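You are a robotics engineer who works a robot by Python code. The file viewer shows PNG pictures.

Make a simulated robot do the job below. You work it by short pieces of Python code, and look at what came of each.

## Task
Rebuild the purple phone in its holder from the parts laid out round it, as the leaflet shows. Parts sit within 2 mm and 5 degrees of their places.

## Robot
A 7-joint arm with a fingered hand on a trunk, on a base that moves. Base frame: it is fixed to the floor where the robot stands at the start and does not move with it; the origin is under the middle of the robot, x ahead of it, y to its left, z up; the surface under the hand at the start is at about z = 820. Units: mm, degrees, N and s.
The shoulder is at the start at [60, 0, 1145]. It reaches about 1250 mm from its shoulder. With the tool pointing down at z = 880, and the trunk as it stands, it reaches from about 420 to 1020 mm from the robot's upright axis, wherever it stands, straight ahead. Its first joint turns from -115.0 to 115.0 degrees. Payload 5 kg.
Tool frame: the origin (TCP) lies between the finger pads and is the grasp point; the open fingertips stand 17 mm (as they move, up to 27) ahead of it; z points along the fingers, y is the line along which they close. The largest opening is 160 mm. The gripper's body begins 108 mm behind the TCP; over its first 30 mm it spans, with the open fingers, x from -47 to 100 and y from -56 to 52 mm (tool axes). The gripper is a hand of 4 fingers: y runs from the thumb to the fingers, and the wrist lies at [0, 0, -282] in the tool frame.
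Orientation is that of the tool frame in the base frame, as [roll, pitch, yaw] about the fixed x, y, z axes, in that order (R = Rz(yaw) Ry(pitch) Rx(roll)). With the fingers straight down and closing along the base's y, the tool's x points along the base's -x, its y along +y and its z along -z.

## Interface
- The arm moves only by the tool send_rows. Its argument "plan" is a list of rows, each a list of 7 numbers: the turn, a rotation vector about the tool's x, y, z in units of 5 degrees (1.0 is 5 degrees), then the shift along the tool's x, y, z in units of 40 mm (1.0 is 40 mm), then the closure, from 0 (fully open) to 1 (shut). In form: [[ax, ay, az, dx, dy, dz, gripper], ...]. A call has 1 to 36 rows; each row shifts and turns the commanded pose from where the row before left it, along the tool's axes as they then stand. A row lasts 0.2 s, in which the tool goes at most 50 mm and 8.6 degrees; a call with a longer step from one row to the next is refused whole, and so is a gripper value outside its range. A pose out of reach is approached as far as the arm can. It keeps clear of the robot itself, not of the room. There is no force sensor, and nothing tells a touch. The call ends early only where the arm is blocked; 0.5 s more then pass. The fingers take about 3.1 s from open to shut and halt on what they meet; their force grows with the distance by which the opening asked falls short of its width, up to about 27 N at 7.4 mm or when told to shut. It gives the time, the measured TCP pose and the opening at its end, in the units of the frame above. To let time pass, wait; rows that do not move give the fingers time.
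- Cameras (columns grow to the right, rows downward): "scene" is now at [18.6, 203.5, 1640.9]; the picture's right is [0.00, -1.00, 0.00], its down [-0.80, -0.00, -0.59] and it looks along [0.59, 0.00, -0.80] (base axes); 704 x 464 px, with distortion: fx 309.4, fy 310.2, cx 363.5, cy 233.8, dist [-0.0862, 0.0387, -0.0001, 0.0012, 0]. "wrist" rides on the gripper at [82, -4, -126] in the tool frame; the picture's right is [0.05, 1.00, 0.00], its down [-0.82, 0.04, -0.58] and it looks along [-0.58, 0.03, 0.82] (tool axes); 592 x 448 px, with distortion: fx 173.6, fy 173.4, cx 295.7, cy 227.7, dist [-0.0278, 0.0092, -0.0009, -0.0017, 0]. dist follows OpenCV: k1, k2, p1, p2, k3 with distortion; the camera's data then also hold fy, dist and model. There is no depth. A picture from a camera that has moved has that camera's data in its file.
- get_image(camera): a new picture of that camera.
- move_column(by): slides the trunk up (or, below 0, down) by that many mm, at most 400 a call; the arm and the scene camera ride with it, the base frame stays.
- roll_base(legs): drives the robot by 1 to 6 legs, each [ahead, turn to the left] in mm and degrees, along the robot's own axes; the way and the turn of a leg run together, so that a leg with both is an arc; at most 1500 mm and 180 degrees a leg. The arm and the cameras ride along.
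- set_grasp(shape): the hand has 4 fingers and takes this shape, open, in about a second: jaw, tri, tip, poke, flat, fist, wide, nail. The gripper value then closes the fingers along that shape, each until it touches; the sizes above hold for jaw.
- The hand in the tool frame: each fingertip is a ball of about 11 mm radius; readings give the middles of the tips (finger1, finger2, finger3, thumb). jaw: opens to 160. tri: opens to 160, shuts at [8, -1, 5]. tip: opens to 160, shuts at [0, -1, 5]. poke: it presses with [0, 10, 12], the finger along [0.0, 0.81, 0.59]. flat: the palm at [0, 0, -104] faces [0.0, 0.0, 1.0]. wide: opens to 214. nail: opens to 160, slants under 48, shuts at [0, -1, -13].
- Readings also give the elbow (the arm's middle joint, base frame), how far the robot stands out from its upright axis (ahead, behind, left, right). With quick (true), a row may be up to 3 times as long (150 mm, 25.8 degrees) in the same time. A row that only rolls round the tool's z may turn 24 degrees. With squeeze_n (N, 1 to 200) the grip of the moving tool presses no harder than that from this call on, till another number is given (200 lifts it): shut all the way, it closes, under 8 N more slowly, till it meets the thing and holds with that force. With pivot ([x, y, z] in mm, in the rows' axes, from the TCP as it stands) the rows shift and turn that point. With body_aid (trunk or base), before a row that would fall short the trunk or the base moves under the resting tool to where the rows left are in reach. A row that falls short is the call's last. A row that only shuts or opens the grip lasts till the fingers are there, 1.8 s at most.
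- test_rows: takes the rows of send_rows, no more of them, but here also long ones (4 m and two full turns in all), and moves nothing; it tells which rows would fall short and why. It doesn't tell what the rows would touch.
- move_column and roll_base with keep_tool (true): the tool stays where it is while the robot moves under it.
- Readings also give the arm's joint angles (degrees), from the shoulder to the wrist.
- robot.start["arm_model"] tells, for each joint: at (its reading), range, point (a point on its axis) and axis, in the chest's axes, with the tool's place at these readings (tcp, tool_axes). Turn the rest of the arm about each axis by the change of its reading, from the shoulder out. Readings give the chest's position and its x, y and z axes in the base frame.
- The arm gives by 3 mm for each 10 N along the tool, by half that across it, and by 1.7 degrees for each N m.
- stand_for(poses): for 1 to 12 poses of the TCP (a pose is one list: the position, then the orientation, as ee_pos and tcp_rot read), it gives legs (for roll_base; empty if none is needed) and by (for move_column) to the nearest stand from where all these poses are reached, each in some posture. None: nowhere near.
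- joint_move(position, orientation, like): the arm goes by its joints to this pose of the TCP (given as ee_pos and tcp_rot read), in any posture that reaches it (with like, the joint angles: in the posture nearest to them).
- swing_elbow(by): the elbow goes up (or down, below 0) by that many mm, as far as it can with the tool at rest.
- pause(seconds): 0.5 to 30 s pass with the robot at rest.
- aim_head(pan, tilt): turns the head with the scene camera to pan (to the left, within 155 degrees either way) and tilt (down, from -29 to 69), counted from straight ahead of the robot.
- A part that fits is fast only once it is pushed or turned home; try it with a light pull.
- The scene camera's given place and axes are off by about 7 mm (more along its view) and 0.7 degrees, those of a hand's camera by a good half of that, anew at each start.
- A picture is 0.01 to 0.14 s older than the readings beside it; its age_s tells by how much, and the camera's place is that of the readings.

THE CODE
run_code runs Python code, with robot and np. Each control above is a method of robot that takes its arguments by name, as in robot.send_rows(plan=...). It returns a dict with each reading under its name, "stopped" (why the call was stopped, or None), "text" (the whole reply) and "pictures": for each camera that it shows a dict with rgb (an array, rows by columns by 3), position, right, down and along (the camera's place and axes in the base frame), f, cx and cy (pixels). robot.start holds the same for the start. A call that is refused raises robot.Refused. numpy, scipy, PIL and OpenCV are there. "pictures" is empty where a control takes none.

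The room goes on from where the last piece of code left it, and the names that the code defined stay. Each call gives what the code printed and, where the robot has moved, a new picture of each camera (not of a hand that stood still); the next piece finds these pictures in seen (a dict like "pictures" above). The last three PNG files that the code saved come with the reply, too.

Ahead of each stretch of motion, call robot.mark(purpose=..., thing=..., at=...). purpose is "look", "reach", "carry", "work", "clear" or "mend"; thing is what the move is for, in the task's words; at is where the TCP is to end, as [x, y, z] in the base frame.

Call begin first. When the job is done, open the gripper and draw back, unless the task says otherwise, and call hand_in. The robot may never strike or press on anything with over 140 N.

Request:
begin()

```text
The code runs in /workdir/runs/start0.
t: 0.0
ee_pos: [534.5, 347.7, 1108.1]
tcp_rot: [179.9, 0.1, -179.9]
opening: 160.1
shape: jaw
fingertips: [[30.1, 90.4, 7.2], [0.0, 90.0, 7.0], [-30.1, 89.4, 7.3], [0.7, -91.9, 4.4]]
joint angles: [-13.8, 18.1, 26.9, 107.5, -9.7, 56.6, -45.2]
elbow: [240.5, 65.0, 1609.4]
trunk travel left (down, up): [-500.0, 490.0]
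robot x, y, heading: [-4.6, -0.4, -0.1]
stands out: [603.0, 310.0, 450.0, 350.0]
chest position: [0.1, 0.4, 1145.6]
chest axes: [[1.0, 0.0, -0.0001], [0.0, 1.0, -0.0002], [0.0001, 0.0002, 1.0]]
head pan, tilt: [0.0, 53.5]
at 0 s; pictures: scene, wrist
```

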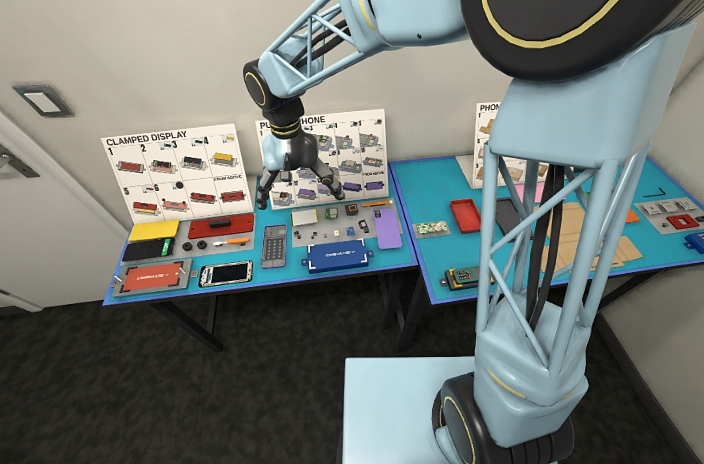

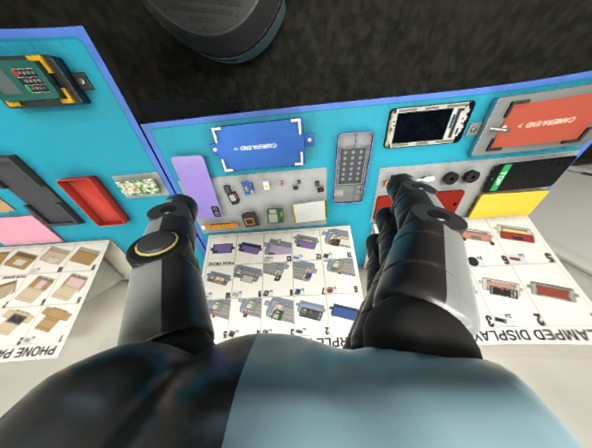

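```python
from PIL import Image
import cv2, json
print(robot.start.keys())
for k,v in robot.start.items():
    if k not in ('pictures',): print(k, v)
for c,p in robot.start['pictures'].items():
    print(c,{k:v for k,v in p.items() if k!='rgb'})
def crop(p,box,s,name):
    im=Image.fromarray(p['rgb'] if isinstance(p,dict) else p).crop(box)
    im=im.resize((int(im.width*s),int(im.height*s)),Image.BICUBIC); im.save(name); return im
crop(robot.start['pictures']['scene'],(240,100,420,290),6,'a.png')
crop(robot.start['pictures']['wrist'],(160,100,400,360),5,'b.png').rotate(180).save('b.png')
print([m for m in dir(robot) if not m.startswith('_')])
```

```text
dict_keys(['stopped', 'text', 't', 'ee_pos', 'tcp_rot', 'opening', 'shape', 'fingertips', 'joint angles', 'elbow', 'trunk travel left (down, up)', 'robot x, y, heading', 'stands out', 'chest position', 'chest axes', 'head pan, tilt', 'pictures', 'arm_model'])
stopped None
text t: 0.0
ee_pos: [534.5, 347.7, 1108.1]
tcp_rot: [179.9, 0.1, -179.9]
opening: 160.1
shape: jaw
fingertips: [[30.1, 90.4, 7.2], [0.0, 90.0, 7.0], [-30.1, 89.4, 7.3], [0.7, -91.9, 4.4]]
joint angles: [-13.8, 18.1, 26.9, 107.5, -9.7, 56.6, -45.2]
elbow: [240.5, 65.0, 1609.4]
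trunk travel left (down, up): [-500.0, 490.0]
robot x, y, heading: [-4.6, -0.4, -0.1]
stands out: [603.0, 310.0, 450.0, 350.0]
chest position: [0.1, 0.4, 1145.6]
chest axes: [[1.0, 0.0, -0.0001], [0.0, 1.0, -0.0002], [0.0001, 0.0002, 1.0]]
head pan, tilt: [0.0, 53.5]
t 0.0
ee_pos [534.5, 347.7, 1108.1]
tcp_rot [179.9, 0.1, -179.9]
opening 160.1
shape jaw
fingertips [[30.1, 90.4, 7.2], [0.0, 90.0, 7.0], [-30.1, 89.4, 7.3], [0.7, -91.9, 4.4]]
joint angles [-13.8, 18.1, 26.9, 107.5, -9.7, 56.6, -45.2]
elbow [240.5, 65.0, 1609.4]
trunk travel left (down, up) [-500.0, 490.0]
robot x, y, heading [-4.6, -0.4, -0.1]
stands out [603.0, 310.0, 450.0, 350.0]
chest position [0.1, 0.4, 1145.6]
chest axes [[1.0, 0.0, -0.0001], [0.0, 1.0, -0.0002], [0.0001, 0.0002, 1.0]]
head pan, tilt [0.0, 53.5]
arm_model {'at': [-13.75, 18.08, 26.89, 107.54, -9.67, 56.61, -45.15], 'range': [[-112.0, 112.0], [-18.0, 155.0], [-147.0, 147.0], [2.0, 147.0], [-164.0, 164.0], [-115.0, 115.0], [-172.0, 172.0]], 'point': [[59.9, -0.2, -99.9], [59.9, -0.2, 0.1], [105.1, 10.8, 142.5], [241.3, 64.2, 462.7], [350.3, 162.4, 417.1], [535.8, 347.0, 244.7], [535.8, 347.0, 174.7]], 'axis': [[0.0001, 0.0002, -1.0], [-0.2377, 0.9713, 0.0002], [0.3014, 0.0736, 0.9507], [-0.6296, 0.7641, 0.1404], [0.592, 0.5889, -0.5502], [-0.7052, 0.709, 0.0001], [0.0, 0.0001, -1.0]], 'slides': [False, False, False, False, False, False, False], 'tcp': [535.8, 347.0, -37.0], 'tool_axes': [[-1.0, 0.0, 0.0], [0.0, 1.0, 0.0001], [0.0, 0.0001, -1.0]]}
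scene {'position': array([  18.6,  203.5, 1640.9]), 'right': array([ 4.e-04, -1.e+00,  2.e-04]), 'down': array([-8.037e-01, -4.000e-04, -5.950e-01]), 'along': array([ 5.950e-01,  1.000e-04, -8.037e-01]), 'f': 309.4, 'cx': 363.5, 'cy': 233.8, 'fy': 310.2, 'dist': array([-0.0862,  0.0387, -0.0001,  0.0012,  0.    ]), 'model': 'radial', 'age_s': 0.042}
wrist {'position': array([ 455.5,  342.7, 1233.9]), 'right': array([-0.0511,  0.9987, -0.0015]), 'down': array([0.8152, 0.0426, 0.5776]), 'along': array([ 0.5769,  0.0283, -0.8163]), 'f': 173.6, 'cx': 295.7, 'cy': 227.7, 'fy': 173.4, 'dist': array([-0.0278,  0.0092, -0.0009, -0.0017,  0.    ]), 'model': 'radial', 'age_s': 0.028}
['Refused', 'start']
at 0 s; pictures: a.png, b.png
```

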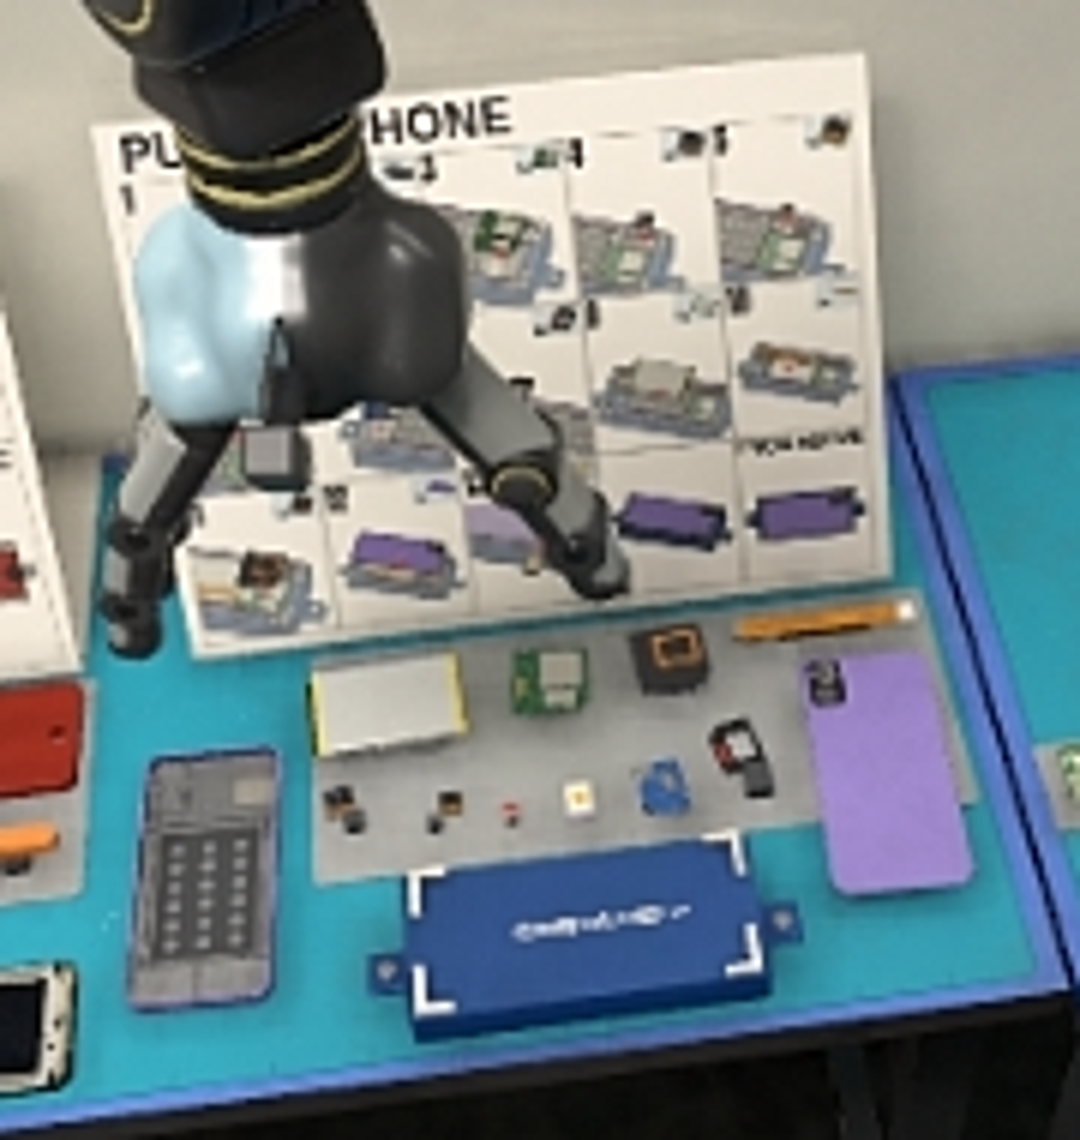

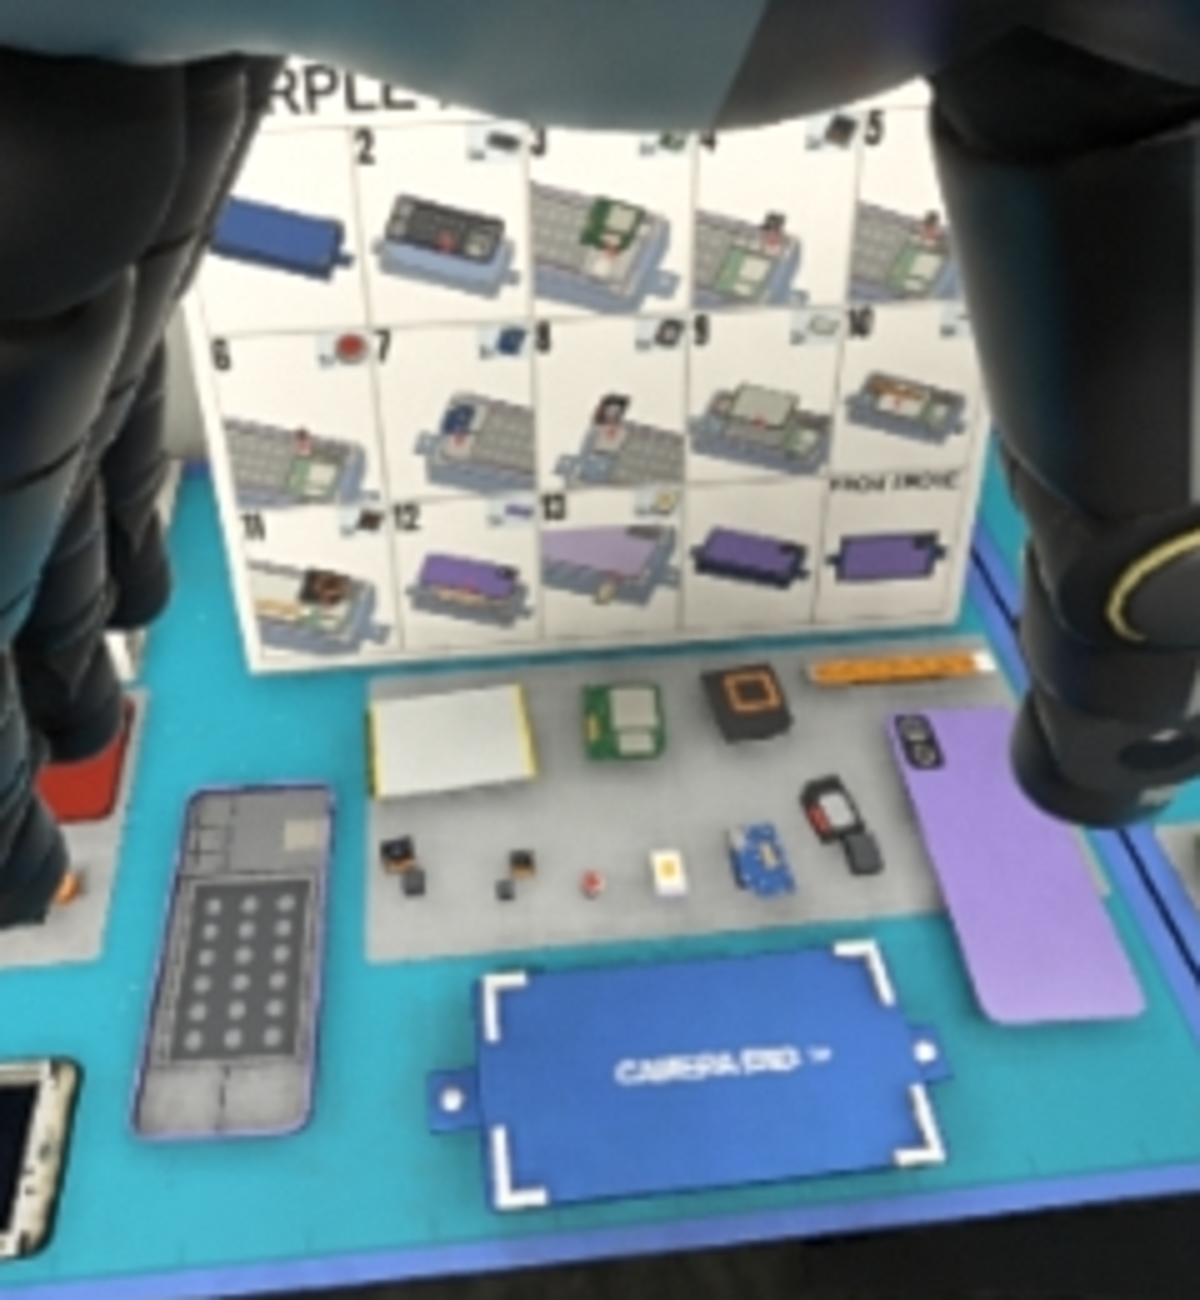

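```python
from scipy.spatial.transform import Rotation as Rot
from PIL import ImageDraw
def Kof(p): return np.array([[p['f'],0,p['cx']],[0,p['fy'],p['cy']],[0,0,1.]])
def Rc(p):
    R=np.array([p['right'],p['down'],p['along']],float)
    u,s,vt=np.linalg.svd(R); return u@vt
def proj(p,P):
    P=np.asarray(P,float); sh=P.shape[:-1]
    q=(P.reshape(-1,3)-p['position'])@Rc(p).T
    x=q[:,0]/q[:,2]; y=q[:,1]/q[:,2]; k1,k2,p1,p2,k3=p['dist']; r2=x*x+y*y
    f=1+k1*r2+k2*r2*r2+k3*r2**3
    xd=x*f+2*p1*x*y+p2*(r2+2*x*x); yd=y*f+p1*(r2+2*y*y)+2*p2*x*y
    uv=np.stack([p['f']*xd+p['cx'],p['fy']*yd+p['cy']],-1)
    uv[q[:,2]<=1]=-1000
    return uv.reshape(sh+(2,))
def ray(p,uv):
    uv=np.asarray(uv,float).reshape(-1,1,2)
    n=cv2.undistortPointsIter(uv,Kof(p),np.array(p['dist'],float),None,None,(3,100,1e-10)).reshape(-1,2)
    d=np.c_[n,np.ones(len(n))]@Rc(p); return d/np.linalg.norm(d,axis=1,keepdims=True)
def onz(p,uv,z):
    d=ray(p,uv); t=(z-p['position'][2])/d[:,2]; r=p['position']+d*t[:,None]
    return r[0] if np.ndim(uv)==1 else r
def tri(obs):
    A=np.zeros((3,3)); b=np.zeros(3)
    for p,uv in obs:
        d=ray(p,uv)[0]; M=np.eye(3)-np.outer(d,d); A+=M; b+=M@p['position']
    X=np.linalg.solve(A,b)
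    return X,[np.round(proj(p,X)-uv,2) for p,uv in obs]
def warp(p,O,U,V,w,h,s,interp=cv2.INTER_CUBIC):
    # image of plane O+U*a+V*b, a in 0..w, b in 0..h, s px/mm
    a,b=np.meshgrid((np.arange(int(w*s))+.5)/s,(np.arange(int(h*s))+.5)/s)
    P=np.asarray(O,float)+a[...,None]*np.asarray(U,float)+b[...,None]*np.asarray(V,float)
    uv=proj(p,P).astype(np.float32)
    return cv2.remap(p['rgb'],uv[...,0],uv[...,1],interp)
def ortho(p,x0,x1,y0,y1,z,s,name=None,grid=50):
    im=Image.fromarray(warp(p,[x1,y1,z],[0,-1,0],[-1,0,0],y1-y0,x1-x0,s)); d=ImageDraw.Draw(im)
    if grid:
        for x in range(int(np.ceil(x0/grid))*grid,int(x1)+1,grid):
            d.line([(0,(x1-x)*s),(12,(x1-x)*s)],fill='red'); d.text((14,(x1-x)*s-5),str(x),fill='red')
        for y in range(int(np.ceil(y0/grid))*grid,int(y1)+1,grid):
            d.line([((y1-y)*s,0),((y1-y)*s,12)],fill='red'); d.text(((y1-y)*s-8,14),str(y),fill='red')
    if name: im.save(name)
    return im
S0=robot.start['pictures']['scene']; W0=robot.start['pictures']['wrist']
ortho(S0,430,850,0,600,820,2,'a.png'); ortho(W0,430,850,0,600,820,2,'b.png')
def cs(u,v): return np.array([240+(u+.5)/6-.5,100+(v+.5)/6-.5])
def cw(u,v): return np.array([160+(1199-u+.5)/5-.5,100+(1299-v+.5)/5-.5])
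for n,a,b in [('screwL',(386,970),(452,1099)),('screwR',(783,921),(925,1051)),('sim',(579,798),(668,868)),('leafBL',(193,659),(251,673)),('leafBR',(891,577),(960,620)),('matBL',(315,884),(366,962)),('hTL',(410,874),(485,977)),('hTR',(738,836),(874,943)),('hBL',(420,1013),(500,1204)),('hBR',(760,968),(942,1159)),('n4',(576,152),(708,138)),('n5',(721,141),(873,130))]:
    print(n,tri([(S0,cs(*a)),(W0,cw(*b))]))
```

```text
screwL (array([508.87122076, 378.19899478, 841.52145491]), [array([ 1.99, -0.49]), array([ 2.94, -0.82])])
screwR (array([534.73506868, 181.15895739, 849.55661577]), [array([ 0.76, -0.86]), array([ 1.19, -1.21])])
sim (array([602.85516258, 286.51994929, 863.26695408]), [array([ 1.06, -0.99]), array([ 1.54, -1.34])])
leafBL (array([739.19127499, 524.04918717, 809.45701409]), [array([2.16, 0.66]), array([2.6 , 0.82])])
leafBR (array([753.1945752 , 119.44879498, 866.86939933]), [array([-0.02,  0.09]), array([-0.04,  0.12])])
matBL (array([564.32204306, 422.94345823, 835.4072484 ]), [array([ 1.96, -0.23]), array([ 2.74, -0.38])])
hTL (array([551.06144727, 366.86798362, 866.6644942 ]), [array([ 1.96, -0.7 ]), array([ 2.89, -1.05])])
hTR (array([570.21979474, 204.07044693, 874.49354016]), [array([ 0.76, -0.95]), array([ 1.19, -1.35])])
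hBL (array([472.23621591, 355.13895581, 861.79309575]), [array([ 1.79, -0.51]), array([ 2.83, -0.93])])
hBR (array([492.98280498, 192.84770426, 872.22887266]), [array([ 0.93, -0.9 ]), array([ 1.53, -1.39])])
n4 (array([ 860.76211993,  286.37890189, 1066.47936918]), [array([1.68, 2.05]), array([2.06, 3.37])])
n5 (array([ 871.07135425,  212.29353693, 1066.69352708]), [array([1.09, 1.84]), array([1.15, 2.97])])
at 0 s; pictures: a.png, b.png
```

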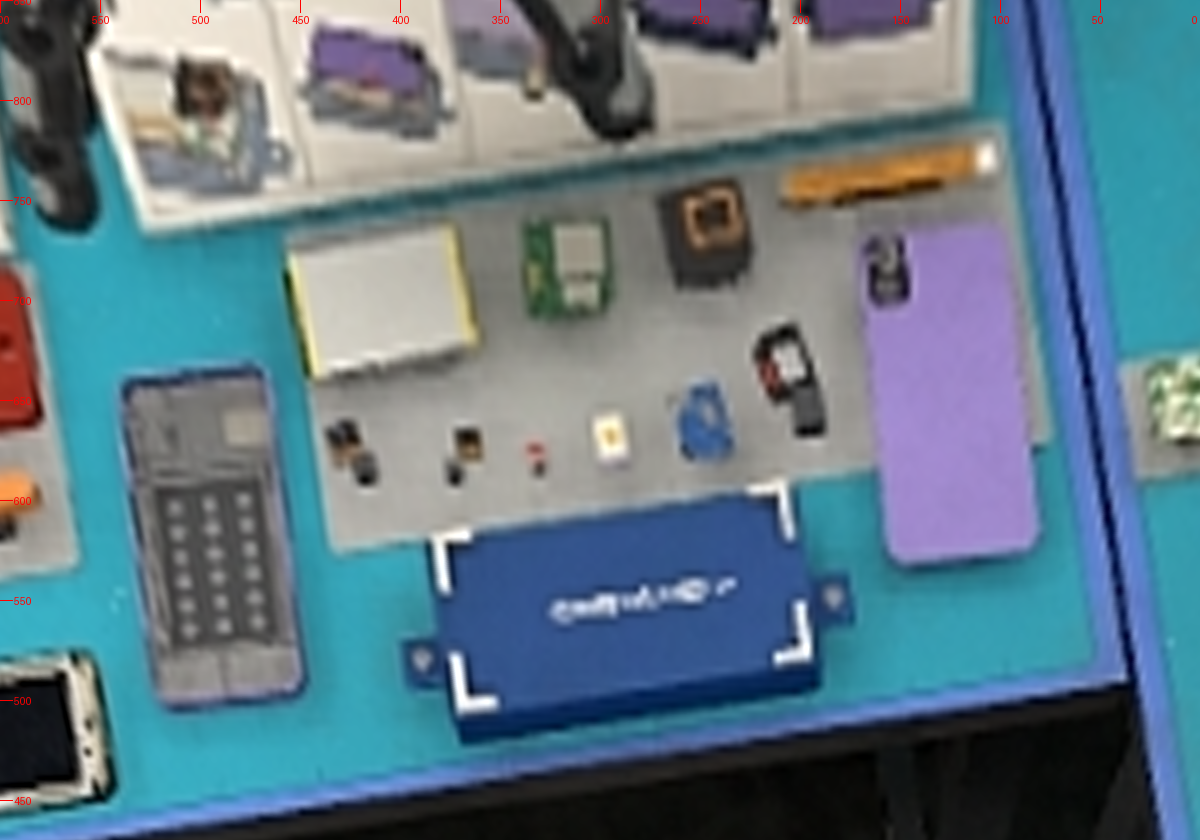

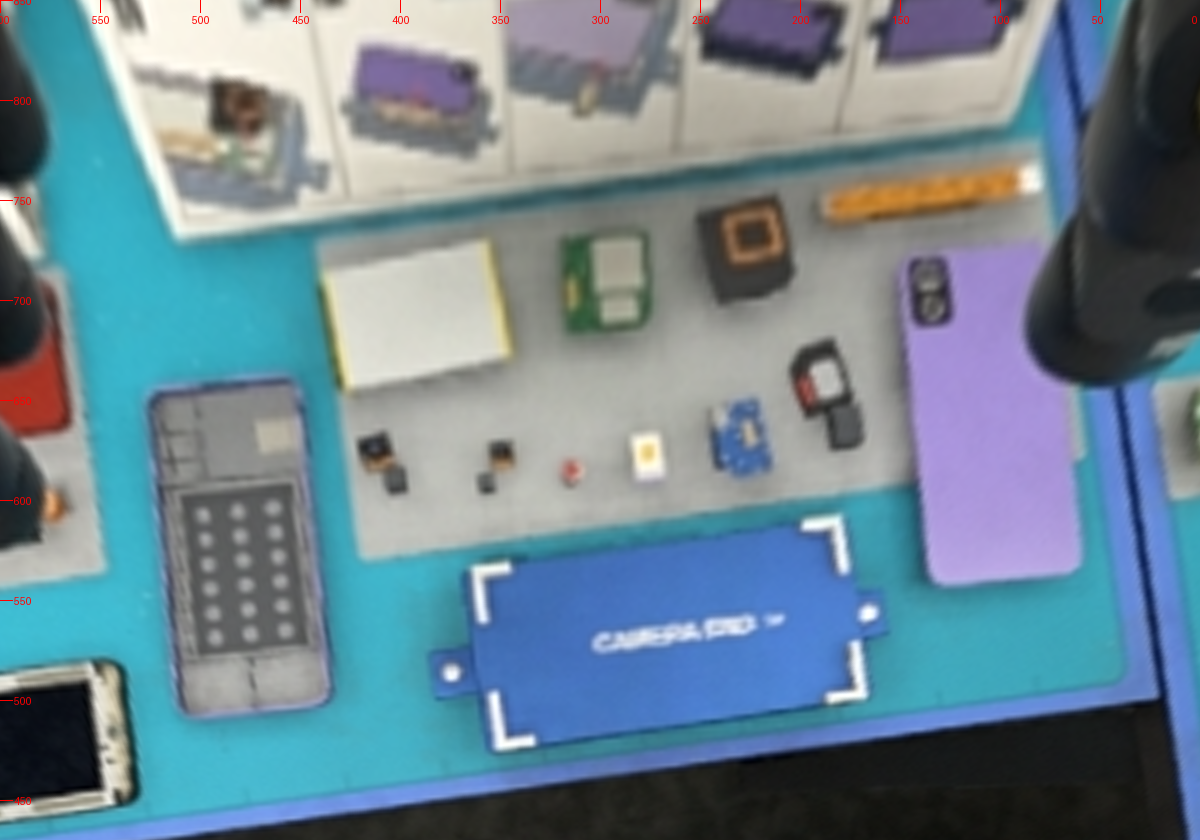

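```python
BL=onz(W0,cw(251,673),823); BR=onz(W0,cw(960,620),823); print(BL,BR,np.linalg.norm(BL-BR))
eU=(BR-BL)/np.linalg.norm(BR-BL); eA=np.cross([0,0,1],eU); print(eU,eA)
ims=[]
for lean in (12,18,24):
    up=eA*np.sin(np.radians(lean))+np.array([0,0,1])*np.cos(np.radians(lean))
    ims.append(warp(W0,BL+up*340-eU*20,eU,-up,460,360,1.2))
Image.fromarray(np.hstack(ims)).save('a.png')
def R_of(rpy): return Rot.from_euler('xyz',rpy,degrees=True).as_matrix()
def rpy_of(R): return Rot.from_matrix(R).as_euler('xyz',degrees=True)
st=robot.start
Rt=R_of(st['tcp_rot']); print('cam in tool',Rt.T@(W0['position']-st['ee_pos']), Rc(W0)@Rt)
```

```text
[727.70905326 510.077721   823.        ] [788.32420761  92.98540947 823.        ] 421.47383462553546
[ 0.14381712 -0.98960428  0.        ] [ 0.98960428  0.14381712 -0.        ]
cam in tool [  78.78892367   -4.64230139 -125.94599852] [[ 0.04937013  0.99877555  0.00315994]
 [-0.8162857   0.04217223 -0.5761069 ]
 [-0.57553475  0.02586306  0.81736825]]
at 0 s; pictures: a.png
```

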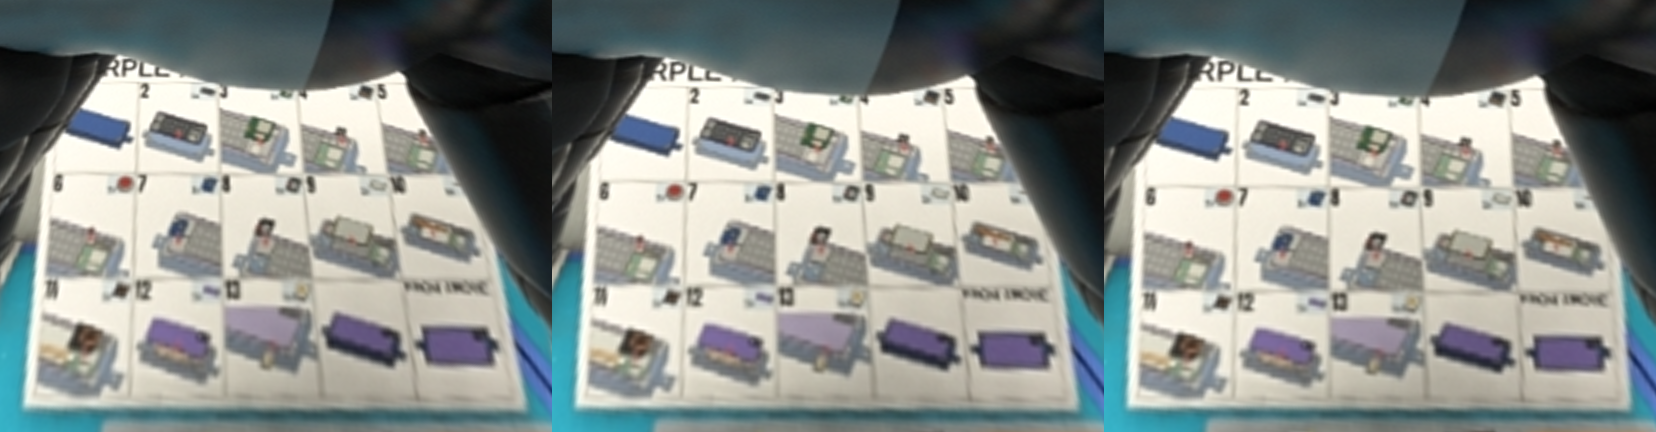

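```python
import pickle,time
LOG=[]   # (tag, reading, pictures)
cmd={'p':np.array([535.8,347.4,1108.4]),'R':R_of([180,0,180]),'g':0.0}
last={'r':robot.start}
def rows_to(p1,R1,g1=None,p0=None,R0=None,g0=None,v=45,w=7.5,n=None,ease=True):
    p0=cmd['p'] if p0 is None else p0; R0=cmd['R'] if R0 is None else R0; g0=cmd['g'] if g0 is None else g0
    g1=g0 if g1 is None else g1
    p1=np.asarray(p1,float); rv=Rot.from_matrix(R0.T@R1).as_rotvec()
    if n is None: n=max(1,int(np.ceil(max(np.linalg.norm(p1-p0)/v,np.degrees(np.linalg.norm(rv))/w))))
    if ease and n>=3:
        wt=np.ones(n+1); wt[0]=wt[-1]=.5; s=np.cumsum(wt)/wt.sum()
    else: s=np.arange(1,n+1)/n
    return [(p0+(p1-p0)*a,R0@Rot.from_rotvec(rv*a).as_matrix(),g0+(g1-g0)*a) for a in s]
def to_plan(poses):
    p,R=cmd['p'],cmd['R']; plan=[]
    for (p1,R1,g) in poses:
        plan.append(list(np.degrees(Rot.from_matrix(R.T@R1).as_rotvec())/5)+list(R.T@(p1-p)/40)+[float(np.clip(g,0,1))]); p,R=p1,R1
    return [[float(x) for x in r] for r in plan]
def path(*wps):
    # wps: dict(p,R,g,v,w,n)
    out=[]; p,R,g=cmd['p'],cmd['R'],cmd['g']
    for wp in wps:
        wp=dict(wp); p1=wp.pop('p',p); R1=wp.pop('R',R); g1=wp.pop('g',g)
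        out+=rows_to(p1,R1,g1,p,R,g,**wp); p,R,g=out[-1]
    return out
def rep(r):
    e=np.array(r['ee_pos'])-cmd['p']; er=np.degrees(Rot.from_matrix(R_of(r['tcp_rot'])@cmd['R'].T).as_rotvec())
    print('t',r['t'],'pos',r['ee_pos'],'rot',r['tcp_rot'],'err',np.round(e,1),np.round(er,1),'open',r['opening'],'stopped',r['stopped'])
def run(poses,**kw):
    r=None
    for i in range(0,len(poses),36):
        ch=poses[i:i+36]
        r=robot.send_rows(plan=to_plan(ch),**kw)
        cmd['p'],cmd['R'],cmd['g']=np.array(ch[-1][0]),ch[-1][1],ch[-1][2]
        last['r']=r; rep(r)
        if r['stopped']: print(r['text']); break
    return r
def test(poses): 
    r=robot.test_rows(plan=to_plan(poses)); print(r['text'])
def snap(tag,cam='wrist'):
    r=robot.get_image(camera=cam); p=r['pictures'][cam]; p=dict(p)
    for k in ('ee_pos','tcp_rot','fingertips','opening','joint angles','shape','chest position','chest axes'):
        p[k]=r.get(k,last['r'].get(k))
    p['cmd']=(cmd['p'].copy(),cmd['R'].copy()); p['tag']=tag; PIC[tag]=p; return p
PIC={}
def frame(z,y):
    z=np.array(z,float); z/=np.linalg.norm(z); y=np.array(y,float); y-=z*(y@z); y/=np.linalg.norm(y); return np.c_[np.cross(y,z),y,z]
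lean=np.radians(30); up=eA*np.sin(lean)+np.array([0,0,1])*np.cos(lean); nL=np.cross(eU,up); print(nL)
RL=frame(-nL,-eU)
CAM=np.array([82,-4,-126.])
camp=(BL+BR)/2+up*165+nL*195
pA=camp-RL@CAM; print(pA,rpy_of(RL))
P=path(dict(p=pA,R=RL)); test(P)
```

```text
[-0.85702245 -0.12454928  0.5       ]
[ 820.52294187  314.6574966  1071.40827473] [ 180.           60.         -171.73121259]
every row is in reach
fingertips at the last pose, as now bent (base frame): [[799.0, 402.0, 1041.0], [814.0, 404.0, 1067.0], [828.0, 406.0, 1093.0], [837.0, 224.0, 1069.0]]
at 0 s; pictures: scene, wrist
```

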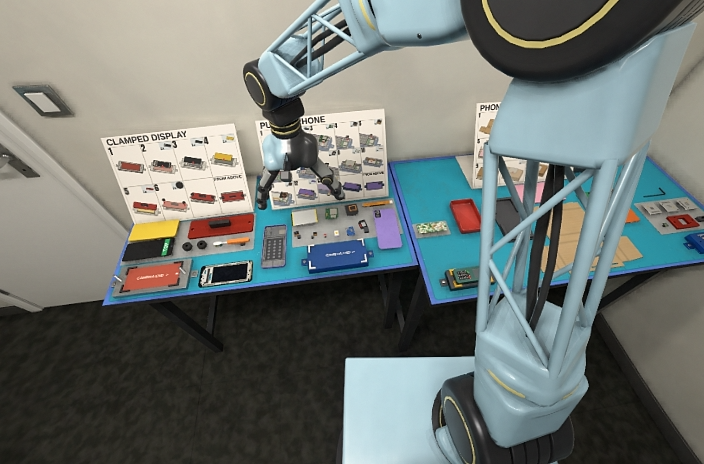

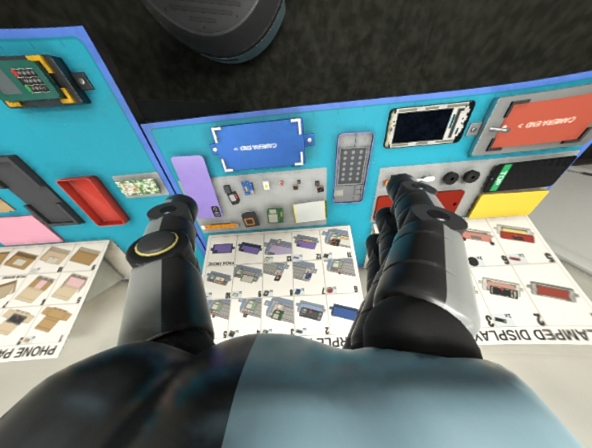

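```python
b0=onz(S0,cs(193,659),823); b1=onz(S0,cs(891,577),823); print(b0,b1)
for l in (22,26,30,34):
    u=eA*np.sin(np.radians(l))+np.array([0,0,1])*np.cos(np.radians(l))
    print(l,proj(S0,b0+u*297)-cs(92,126),proj(S0,b1+u*297)-cs(864,54))
```

```text
[730.57462473 527.10841958 823.        ] [795.28841682 114.59310612 823.        ]
22 [-2.41233391  2.2644159 ] [3.15606521 1.37108042]
26 [-1.176468    1.13563903] [1.88512918 0.5168359 ]
30 [0.10729594 0.52121697] [0.67532362 0.15765771]
34 [1.42792374 0.39588214] [-0.4690468   0.26858226]
at 0 s; pictures: none, as the robot has not moved
```

```python
PIC['W0']=dict(W0,ee_pos=st['ee_pos'],tcp_rot=st['tcp_rot'],fingertips=st['fingertips'],cmd=(cmd['p'].copy(),cmd['R'].copy()),tag='W0')
robot.mark(purpose='look',thing='leaflet',at=[float(x) for x in pA])
r=run(P); print(r['text'])
A=snap('A'); SA=snap('SA','scene')
print({k:v for k,v in A.items() if k!='rgb'})
Image.fromarray(warp(A,BL+up*300-eU*10,eU,-up,440,300,3.5)).save('a.png')
```

```text
t 3.9 pos [820.5, 314.6, 1070.1] rot [179.9, 59.7, -171.7] err [-0.  -0.1 -1.3] [0.  0.3 0.1] open 160.1 stopped None
t: 3.9
ee_pos: [820.5, 314.6, 1070.1]
tcp_rot: [179.9, 59.7, -171.7]
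opening: 160.1
shape: jaw
fingertips: [[29.7, 90.4, 5.9], [0.2, 90.1, 5.2], [-30.6, 89.5, 6.1], [0.7, -91.9, 4.4]]
joint angles: [-27.1, 29.5, 1.3, 114.4, -140.5, 28.0, 63.7]
elbow: [311.5, 129.1, 1557.5]
joints allow a turn about the tool's z of: [200.0, -270.0]
trunk travel left (down, up): [-500.0, 490.0]
robot x, y, heading: [-4.6, -0.4, -0.1]
stands out: [856.0, 310.0, 420.0, 350.0]
chest position: [0.1, 0.5, 1145.6]
chest axes: [[1.0, 0.0, -0.0001], [0.0, 1.0, -0.0002], [0.0001, 0.0002, 1.0]]
head pan, tilt: [0.0, 53.5]
{'position': array([ 674.3,  287.2, 1063. ]), 'right': array([-0.1713,  0.9843, -0.0436]), 'down': array([-0.0934,  0.0278,  0.9953]), 'along': array([0.9808, 0.1745, 0.0871]), 'f': 173.6, 'cx': 295.7, 'cy': 227.7, 'fy': 173.4, 'dist': array([-0.0278,  0.0092, -0.0009, -0.0017,  0.    ]), 'model': 'radial', 'age_s': 0.047, 'ee_pos': [820.5, 314.6, 1070.1], 'tcp_rot': [179.9, 59.7, -171.7], 'fingertips': [[29.7, 90.4, 5.9], [0.2, 90.1, 5.2], [-30.6, 89.5, 6.1], [0.7, -91.9, 4.4]], 'opening': 160.1, 'joint angles': [-27.1, 29.5, 1.3, 114.4, -140.5, 28.0, 63.7], 'shape': 'jaw', 'chest position': [0.1, 0.5, 1145.6], 'chest axes': [[1.0, 0.0, -0.0001], [0.0, 1.0, -0.0002], [0.0001, 0.0002, 1.0]], 'cmd': (array([ 820.52294187,  314.6574966 , 1071.40827473]), array([[-4.94802141e-01, -1.43817123e-01,  8.57022448e-01],
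       [-7.19085615e-02,  9.89604282e-01,  1.24549282e-01],
       [-8.66025404e-01,  1.01692692e-17, -5.00000000e-01]])), 'tag': 'A'}
at 4 s; pictures: scene, wrist, a.png
```

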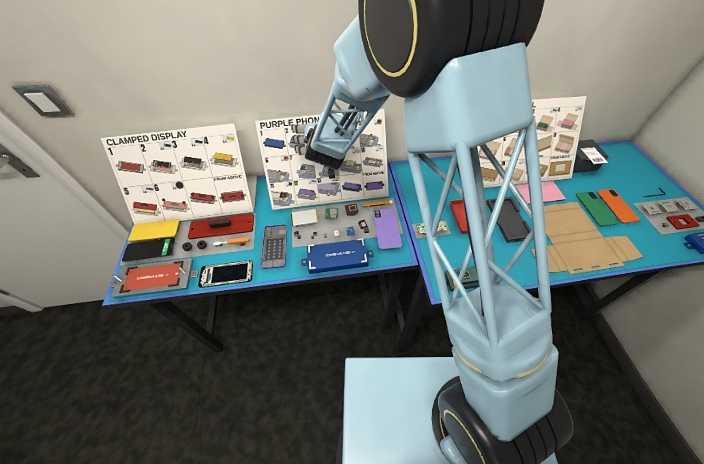

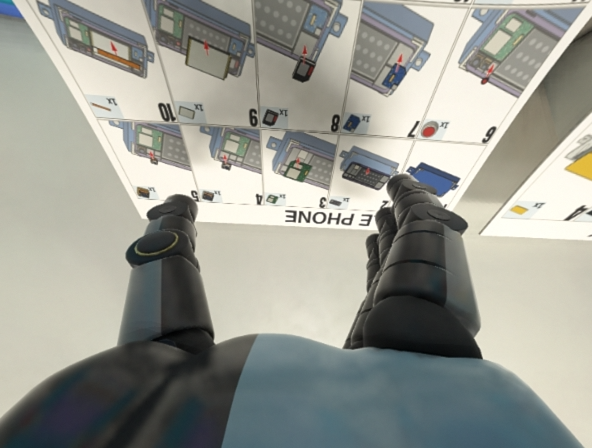

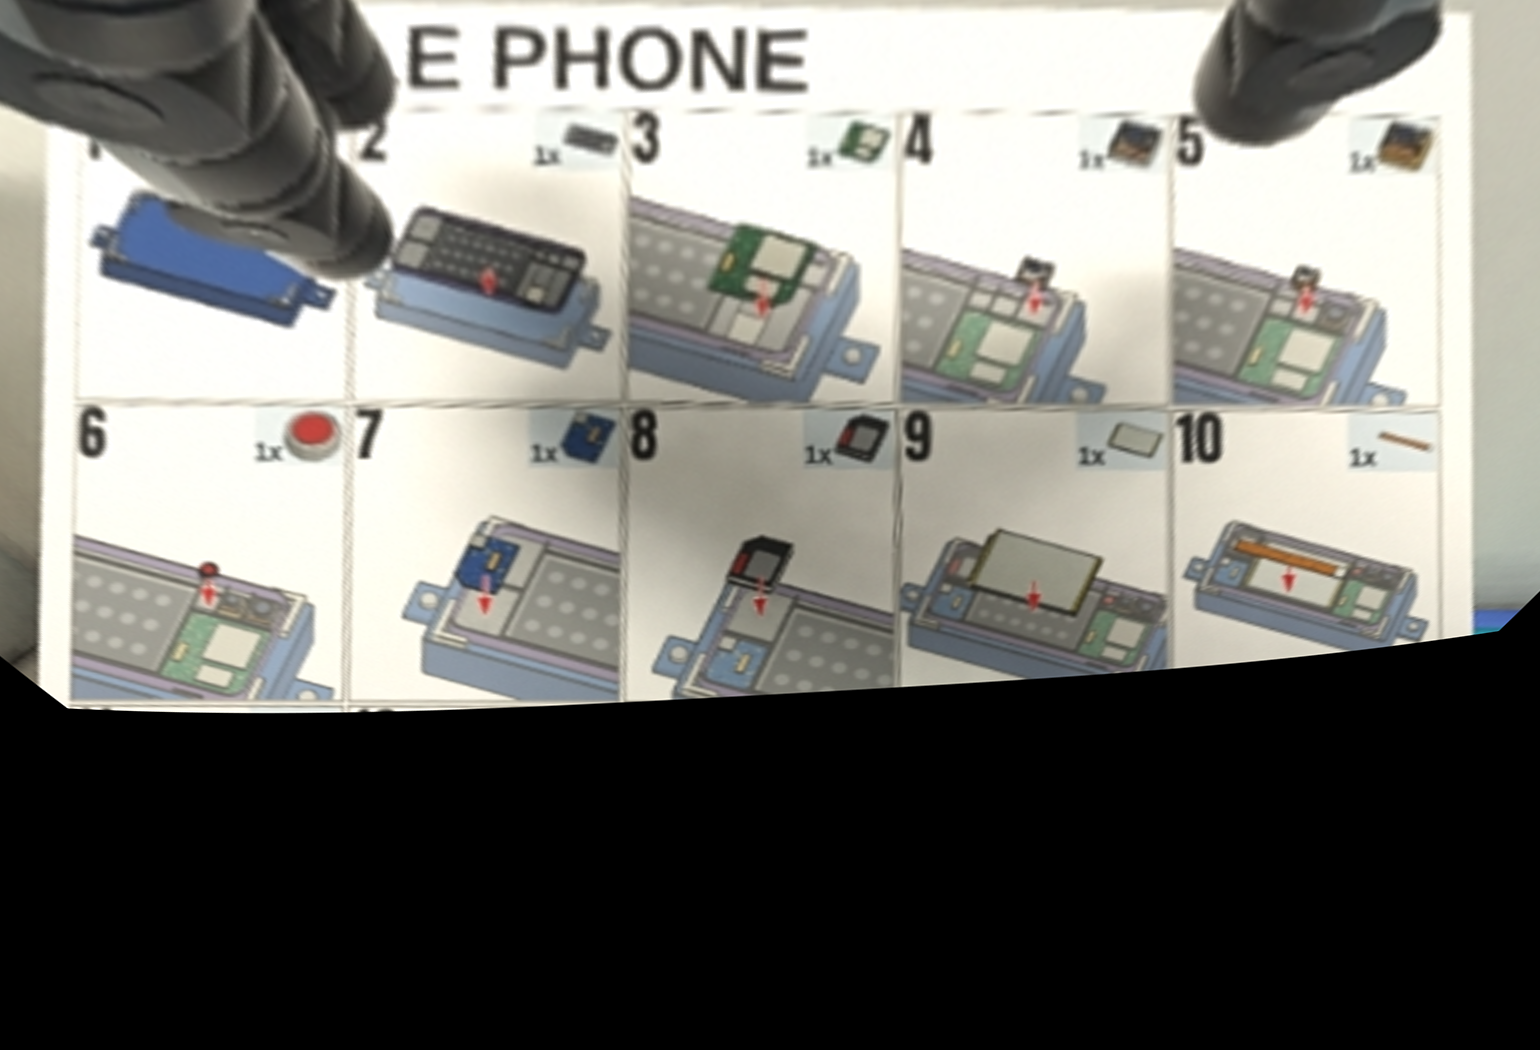

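```python
def panel(p,col,row,s=8,y0=25):
    O=BL+up*(300-(110+298*row)/3.5-y0)+eU*(-10+(75+274*col)/3.5)
    return warp(p,O,eU,-up,80,88-y0,s,cv2.INTER_LANCZOS4)
Image.fromarray(np.vstack([np.hstack([panel(A,1,0,9,0),panel(A,2,0,9,0)]),np.hstack([panel(A,3,0,9,0),panel(A,4,0,9,0)])])).save('a.png')
Image.fromarray(np.vstack([np.hstack([panel(A,0,1,10),panel(A,1,1,10)]),np.hstack([panel(A,2,1,10),panel(A,3,1,10)])])).save('b.png')
Image.fromarray(panel(A,4,1,14,0)).save('c.png')
```

```text
at 4 s; pictures: a.png, b.png, c.png
```

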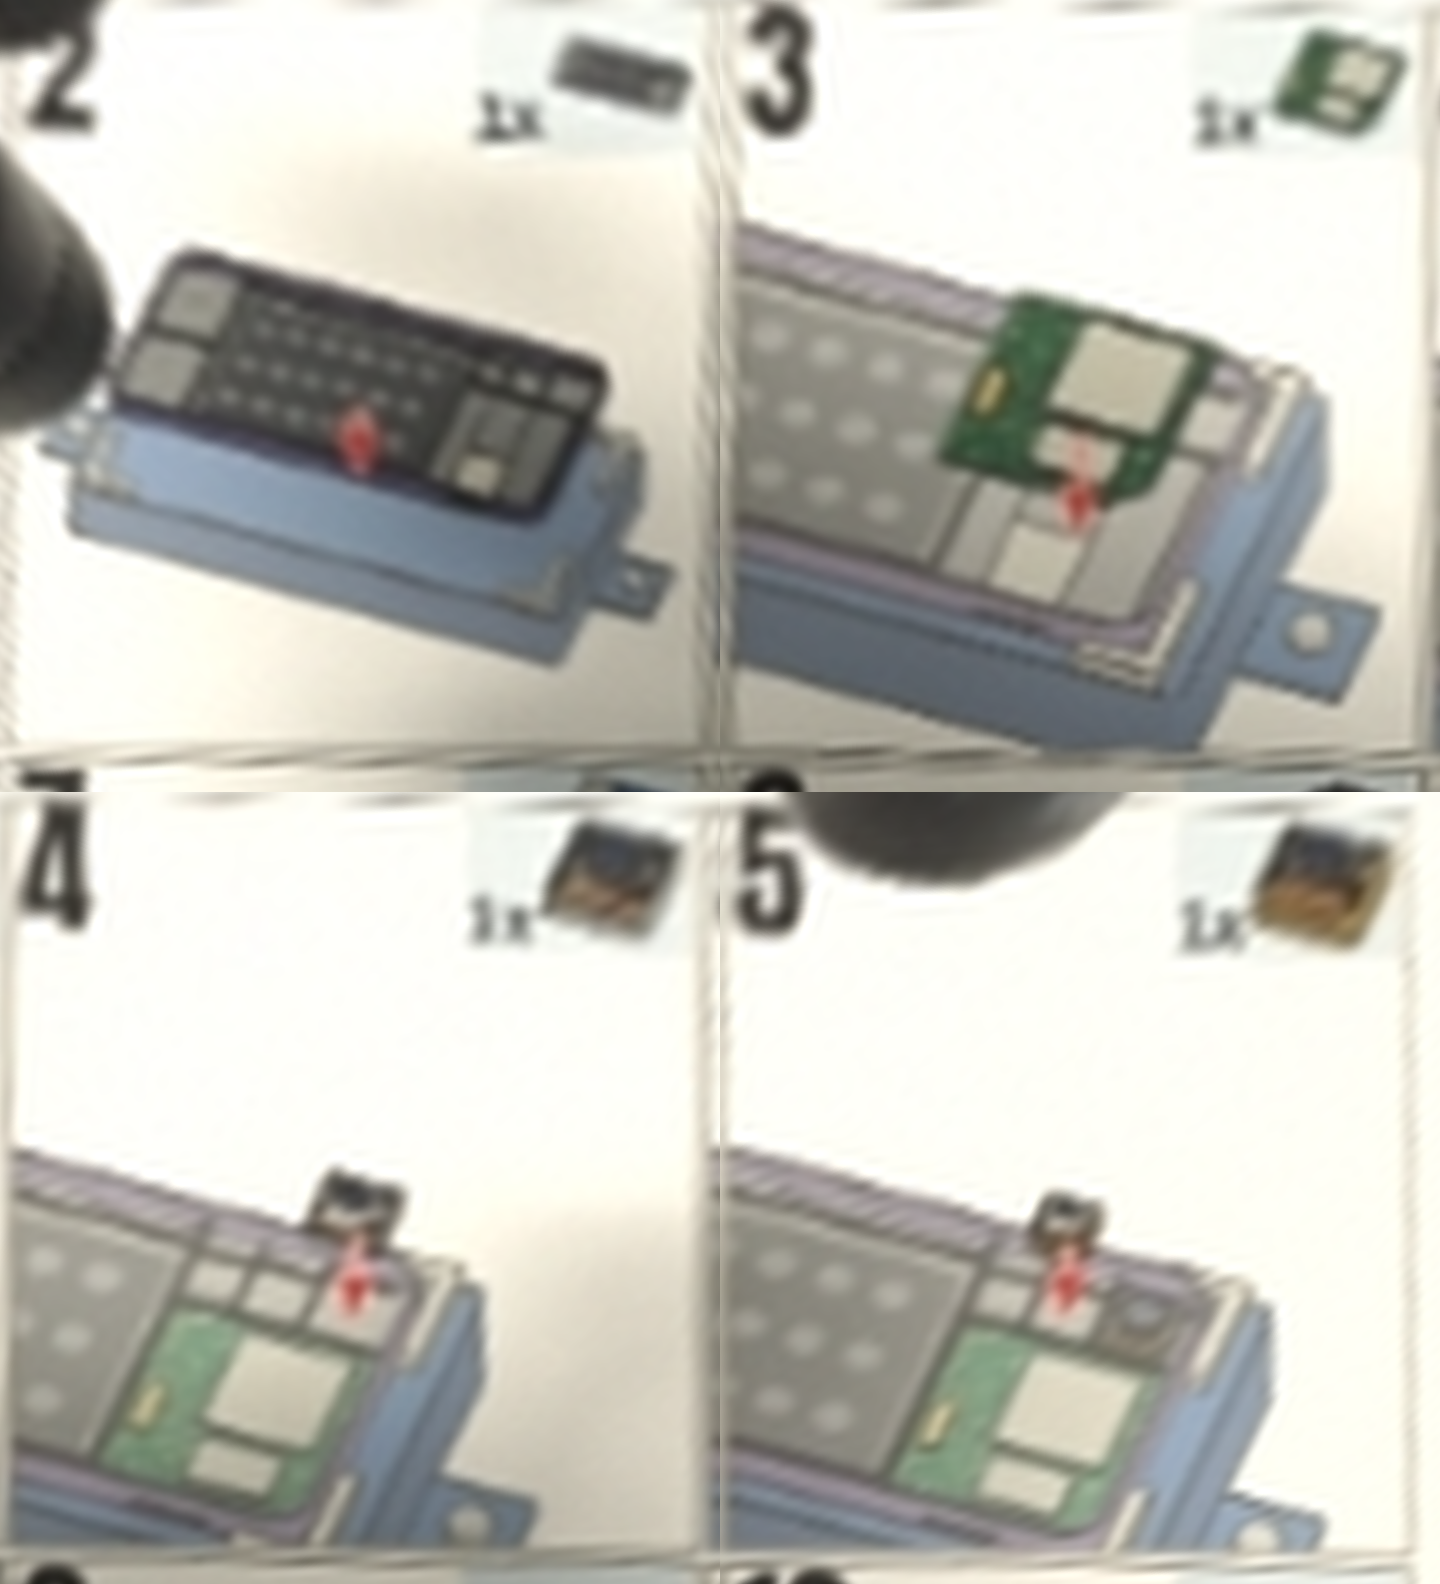

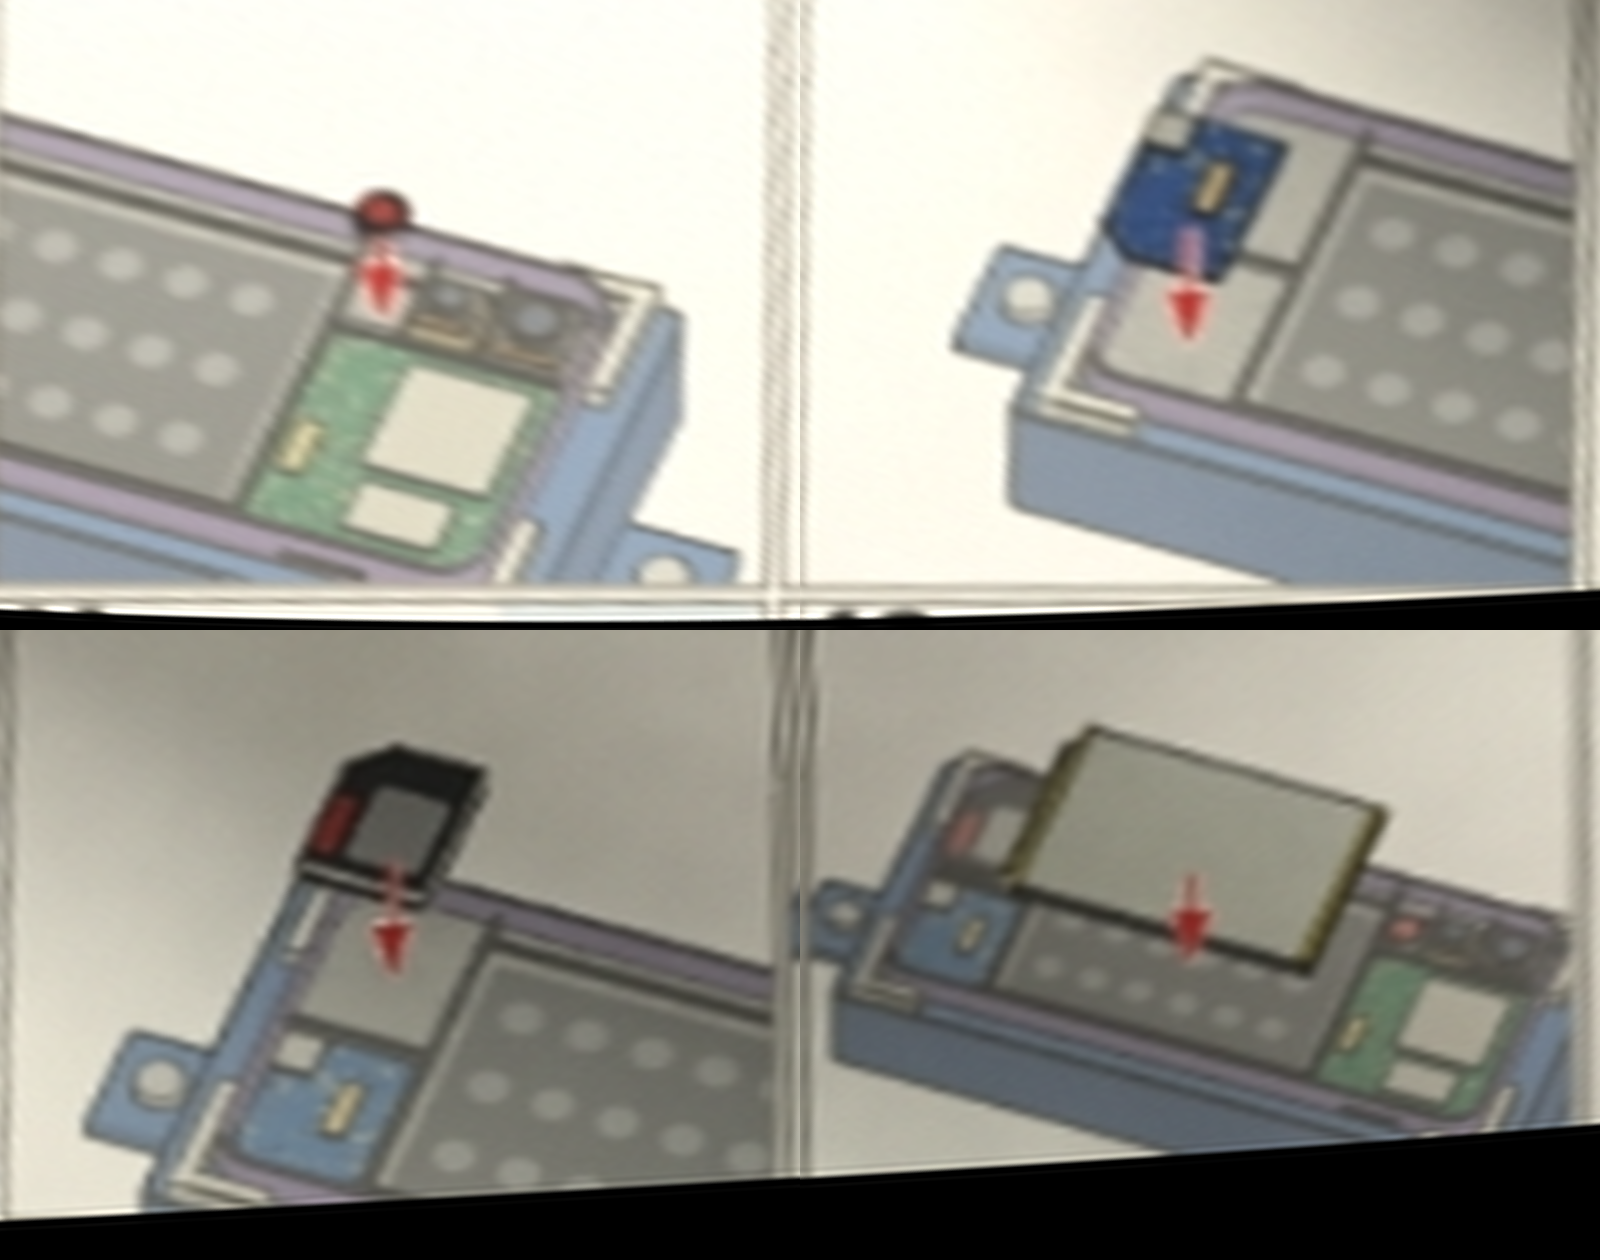

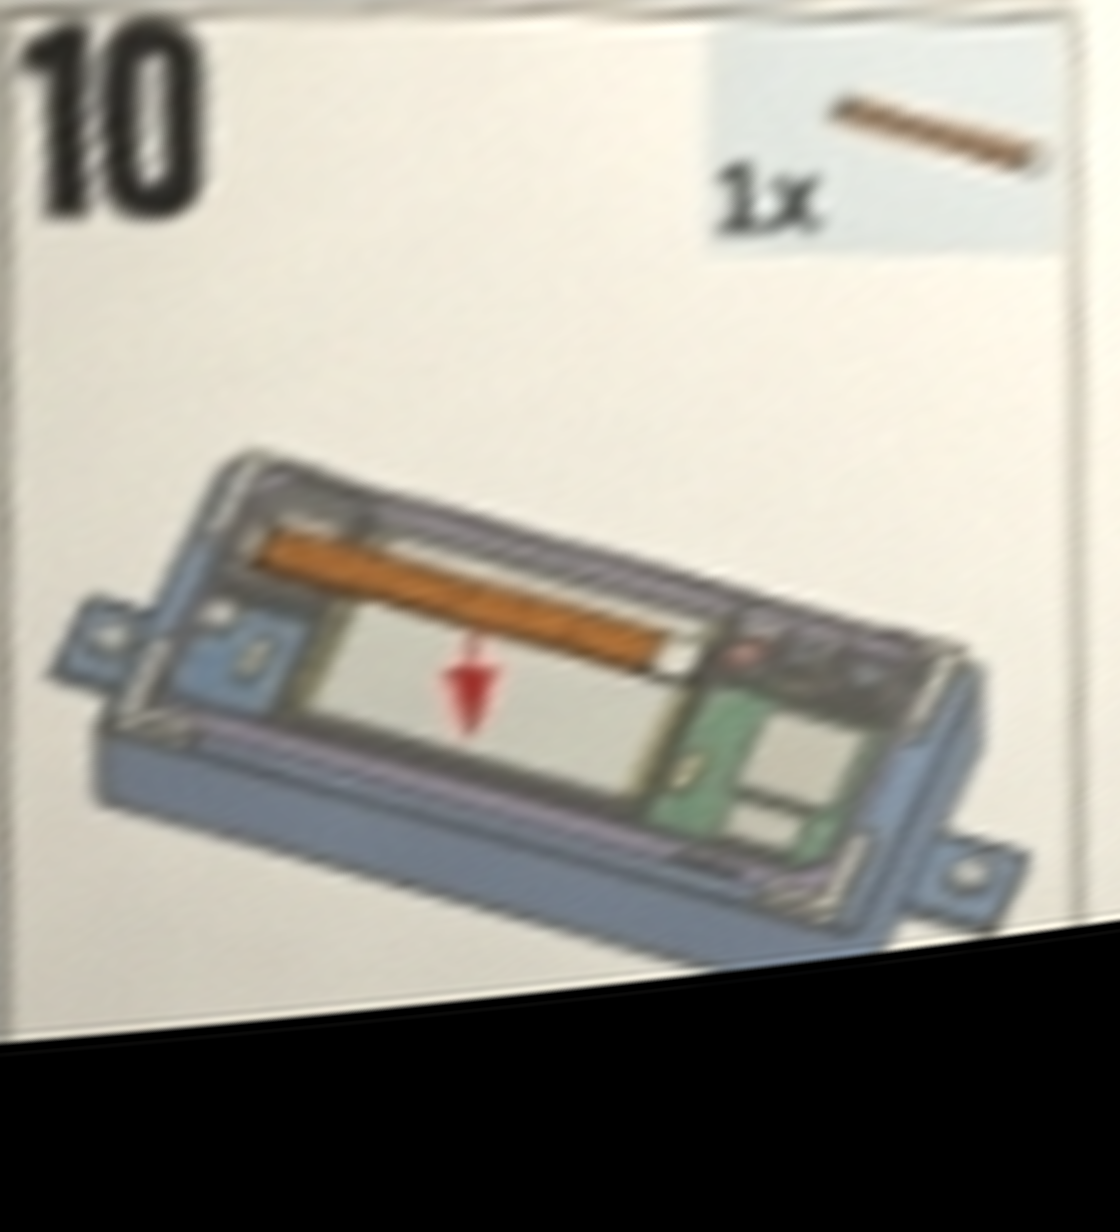

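```python
camp=(BL+BR)/2+up*58+nL*178-eU*40
pB=camp-RL@CAM; print(pB)
robot.mark(purpose='look',thing='leaflet',at=[float(x) for x in pB])
r=run(path(dict(p=pB,R=RL)))
B=snap('B')
Image.fromarray(warp(B,BL+up*200-eU*10,eU,-up,440,200,3.5)).save('a.png')
Image.fromarray(np.hstack([panel(B,0,2,10,0),panel(B,1,2,10,0)])).save('b.png')
Image.fromarray(np.hstack([panel(B,2,2,10,0),panel(B,3,2,10,0)])).save('c.png')
```

```text
[776.39580947 348.6647896  970.24355653]
t 5.2 pos [775.9, 348.8, 968.9] rot [179.9, 59.7, -171.7] err [-0.5  0.1 -1.3] [0.  0.3 0.1] open 160.1 stopped None
at 5 s; pictures: scene, wrist, a.png, b.png, c.png
```

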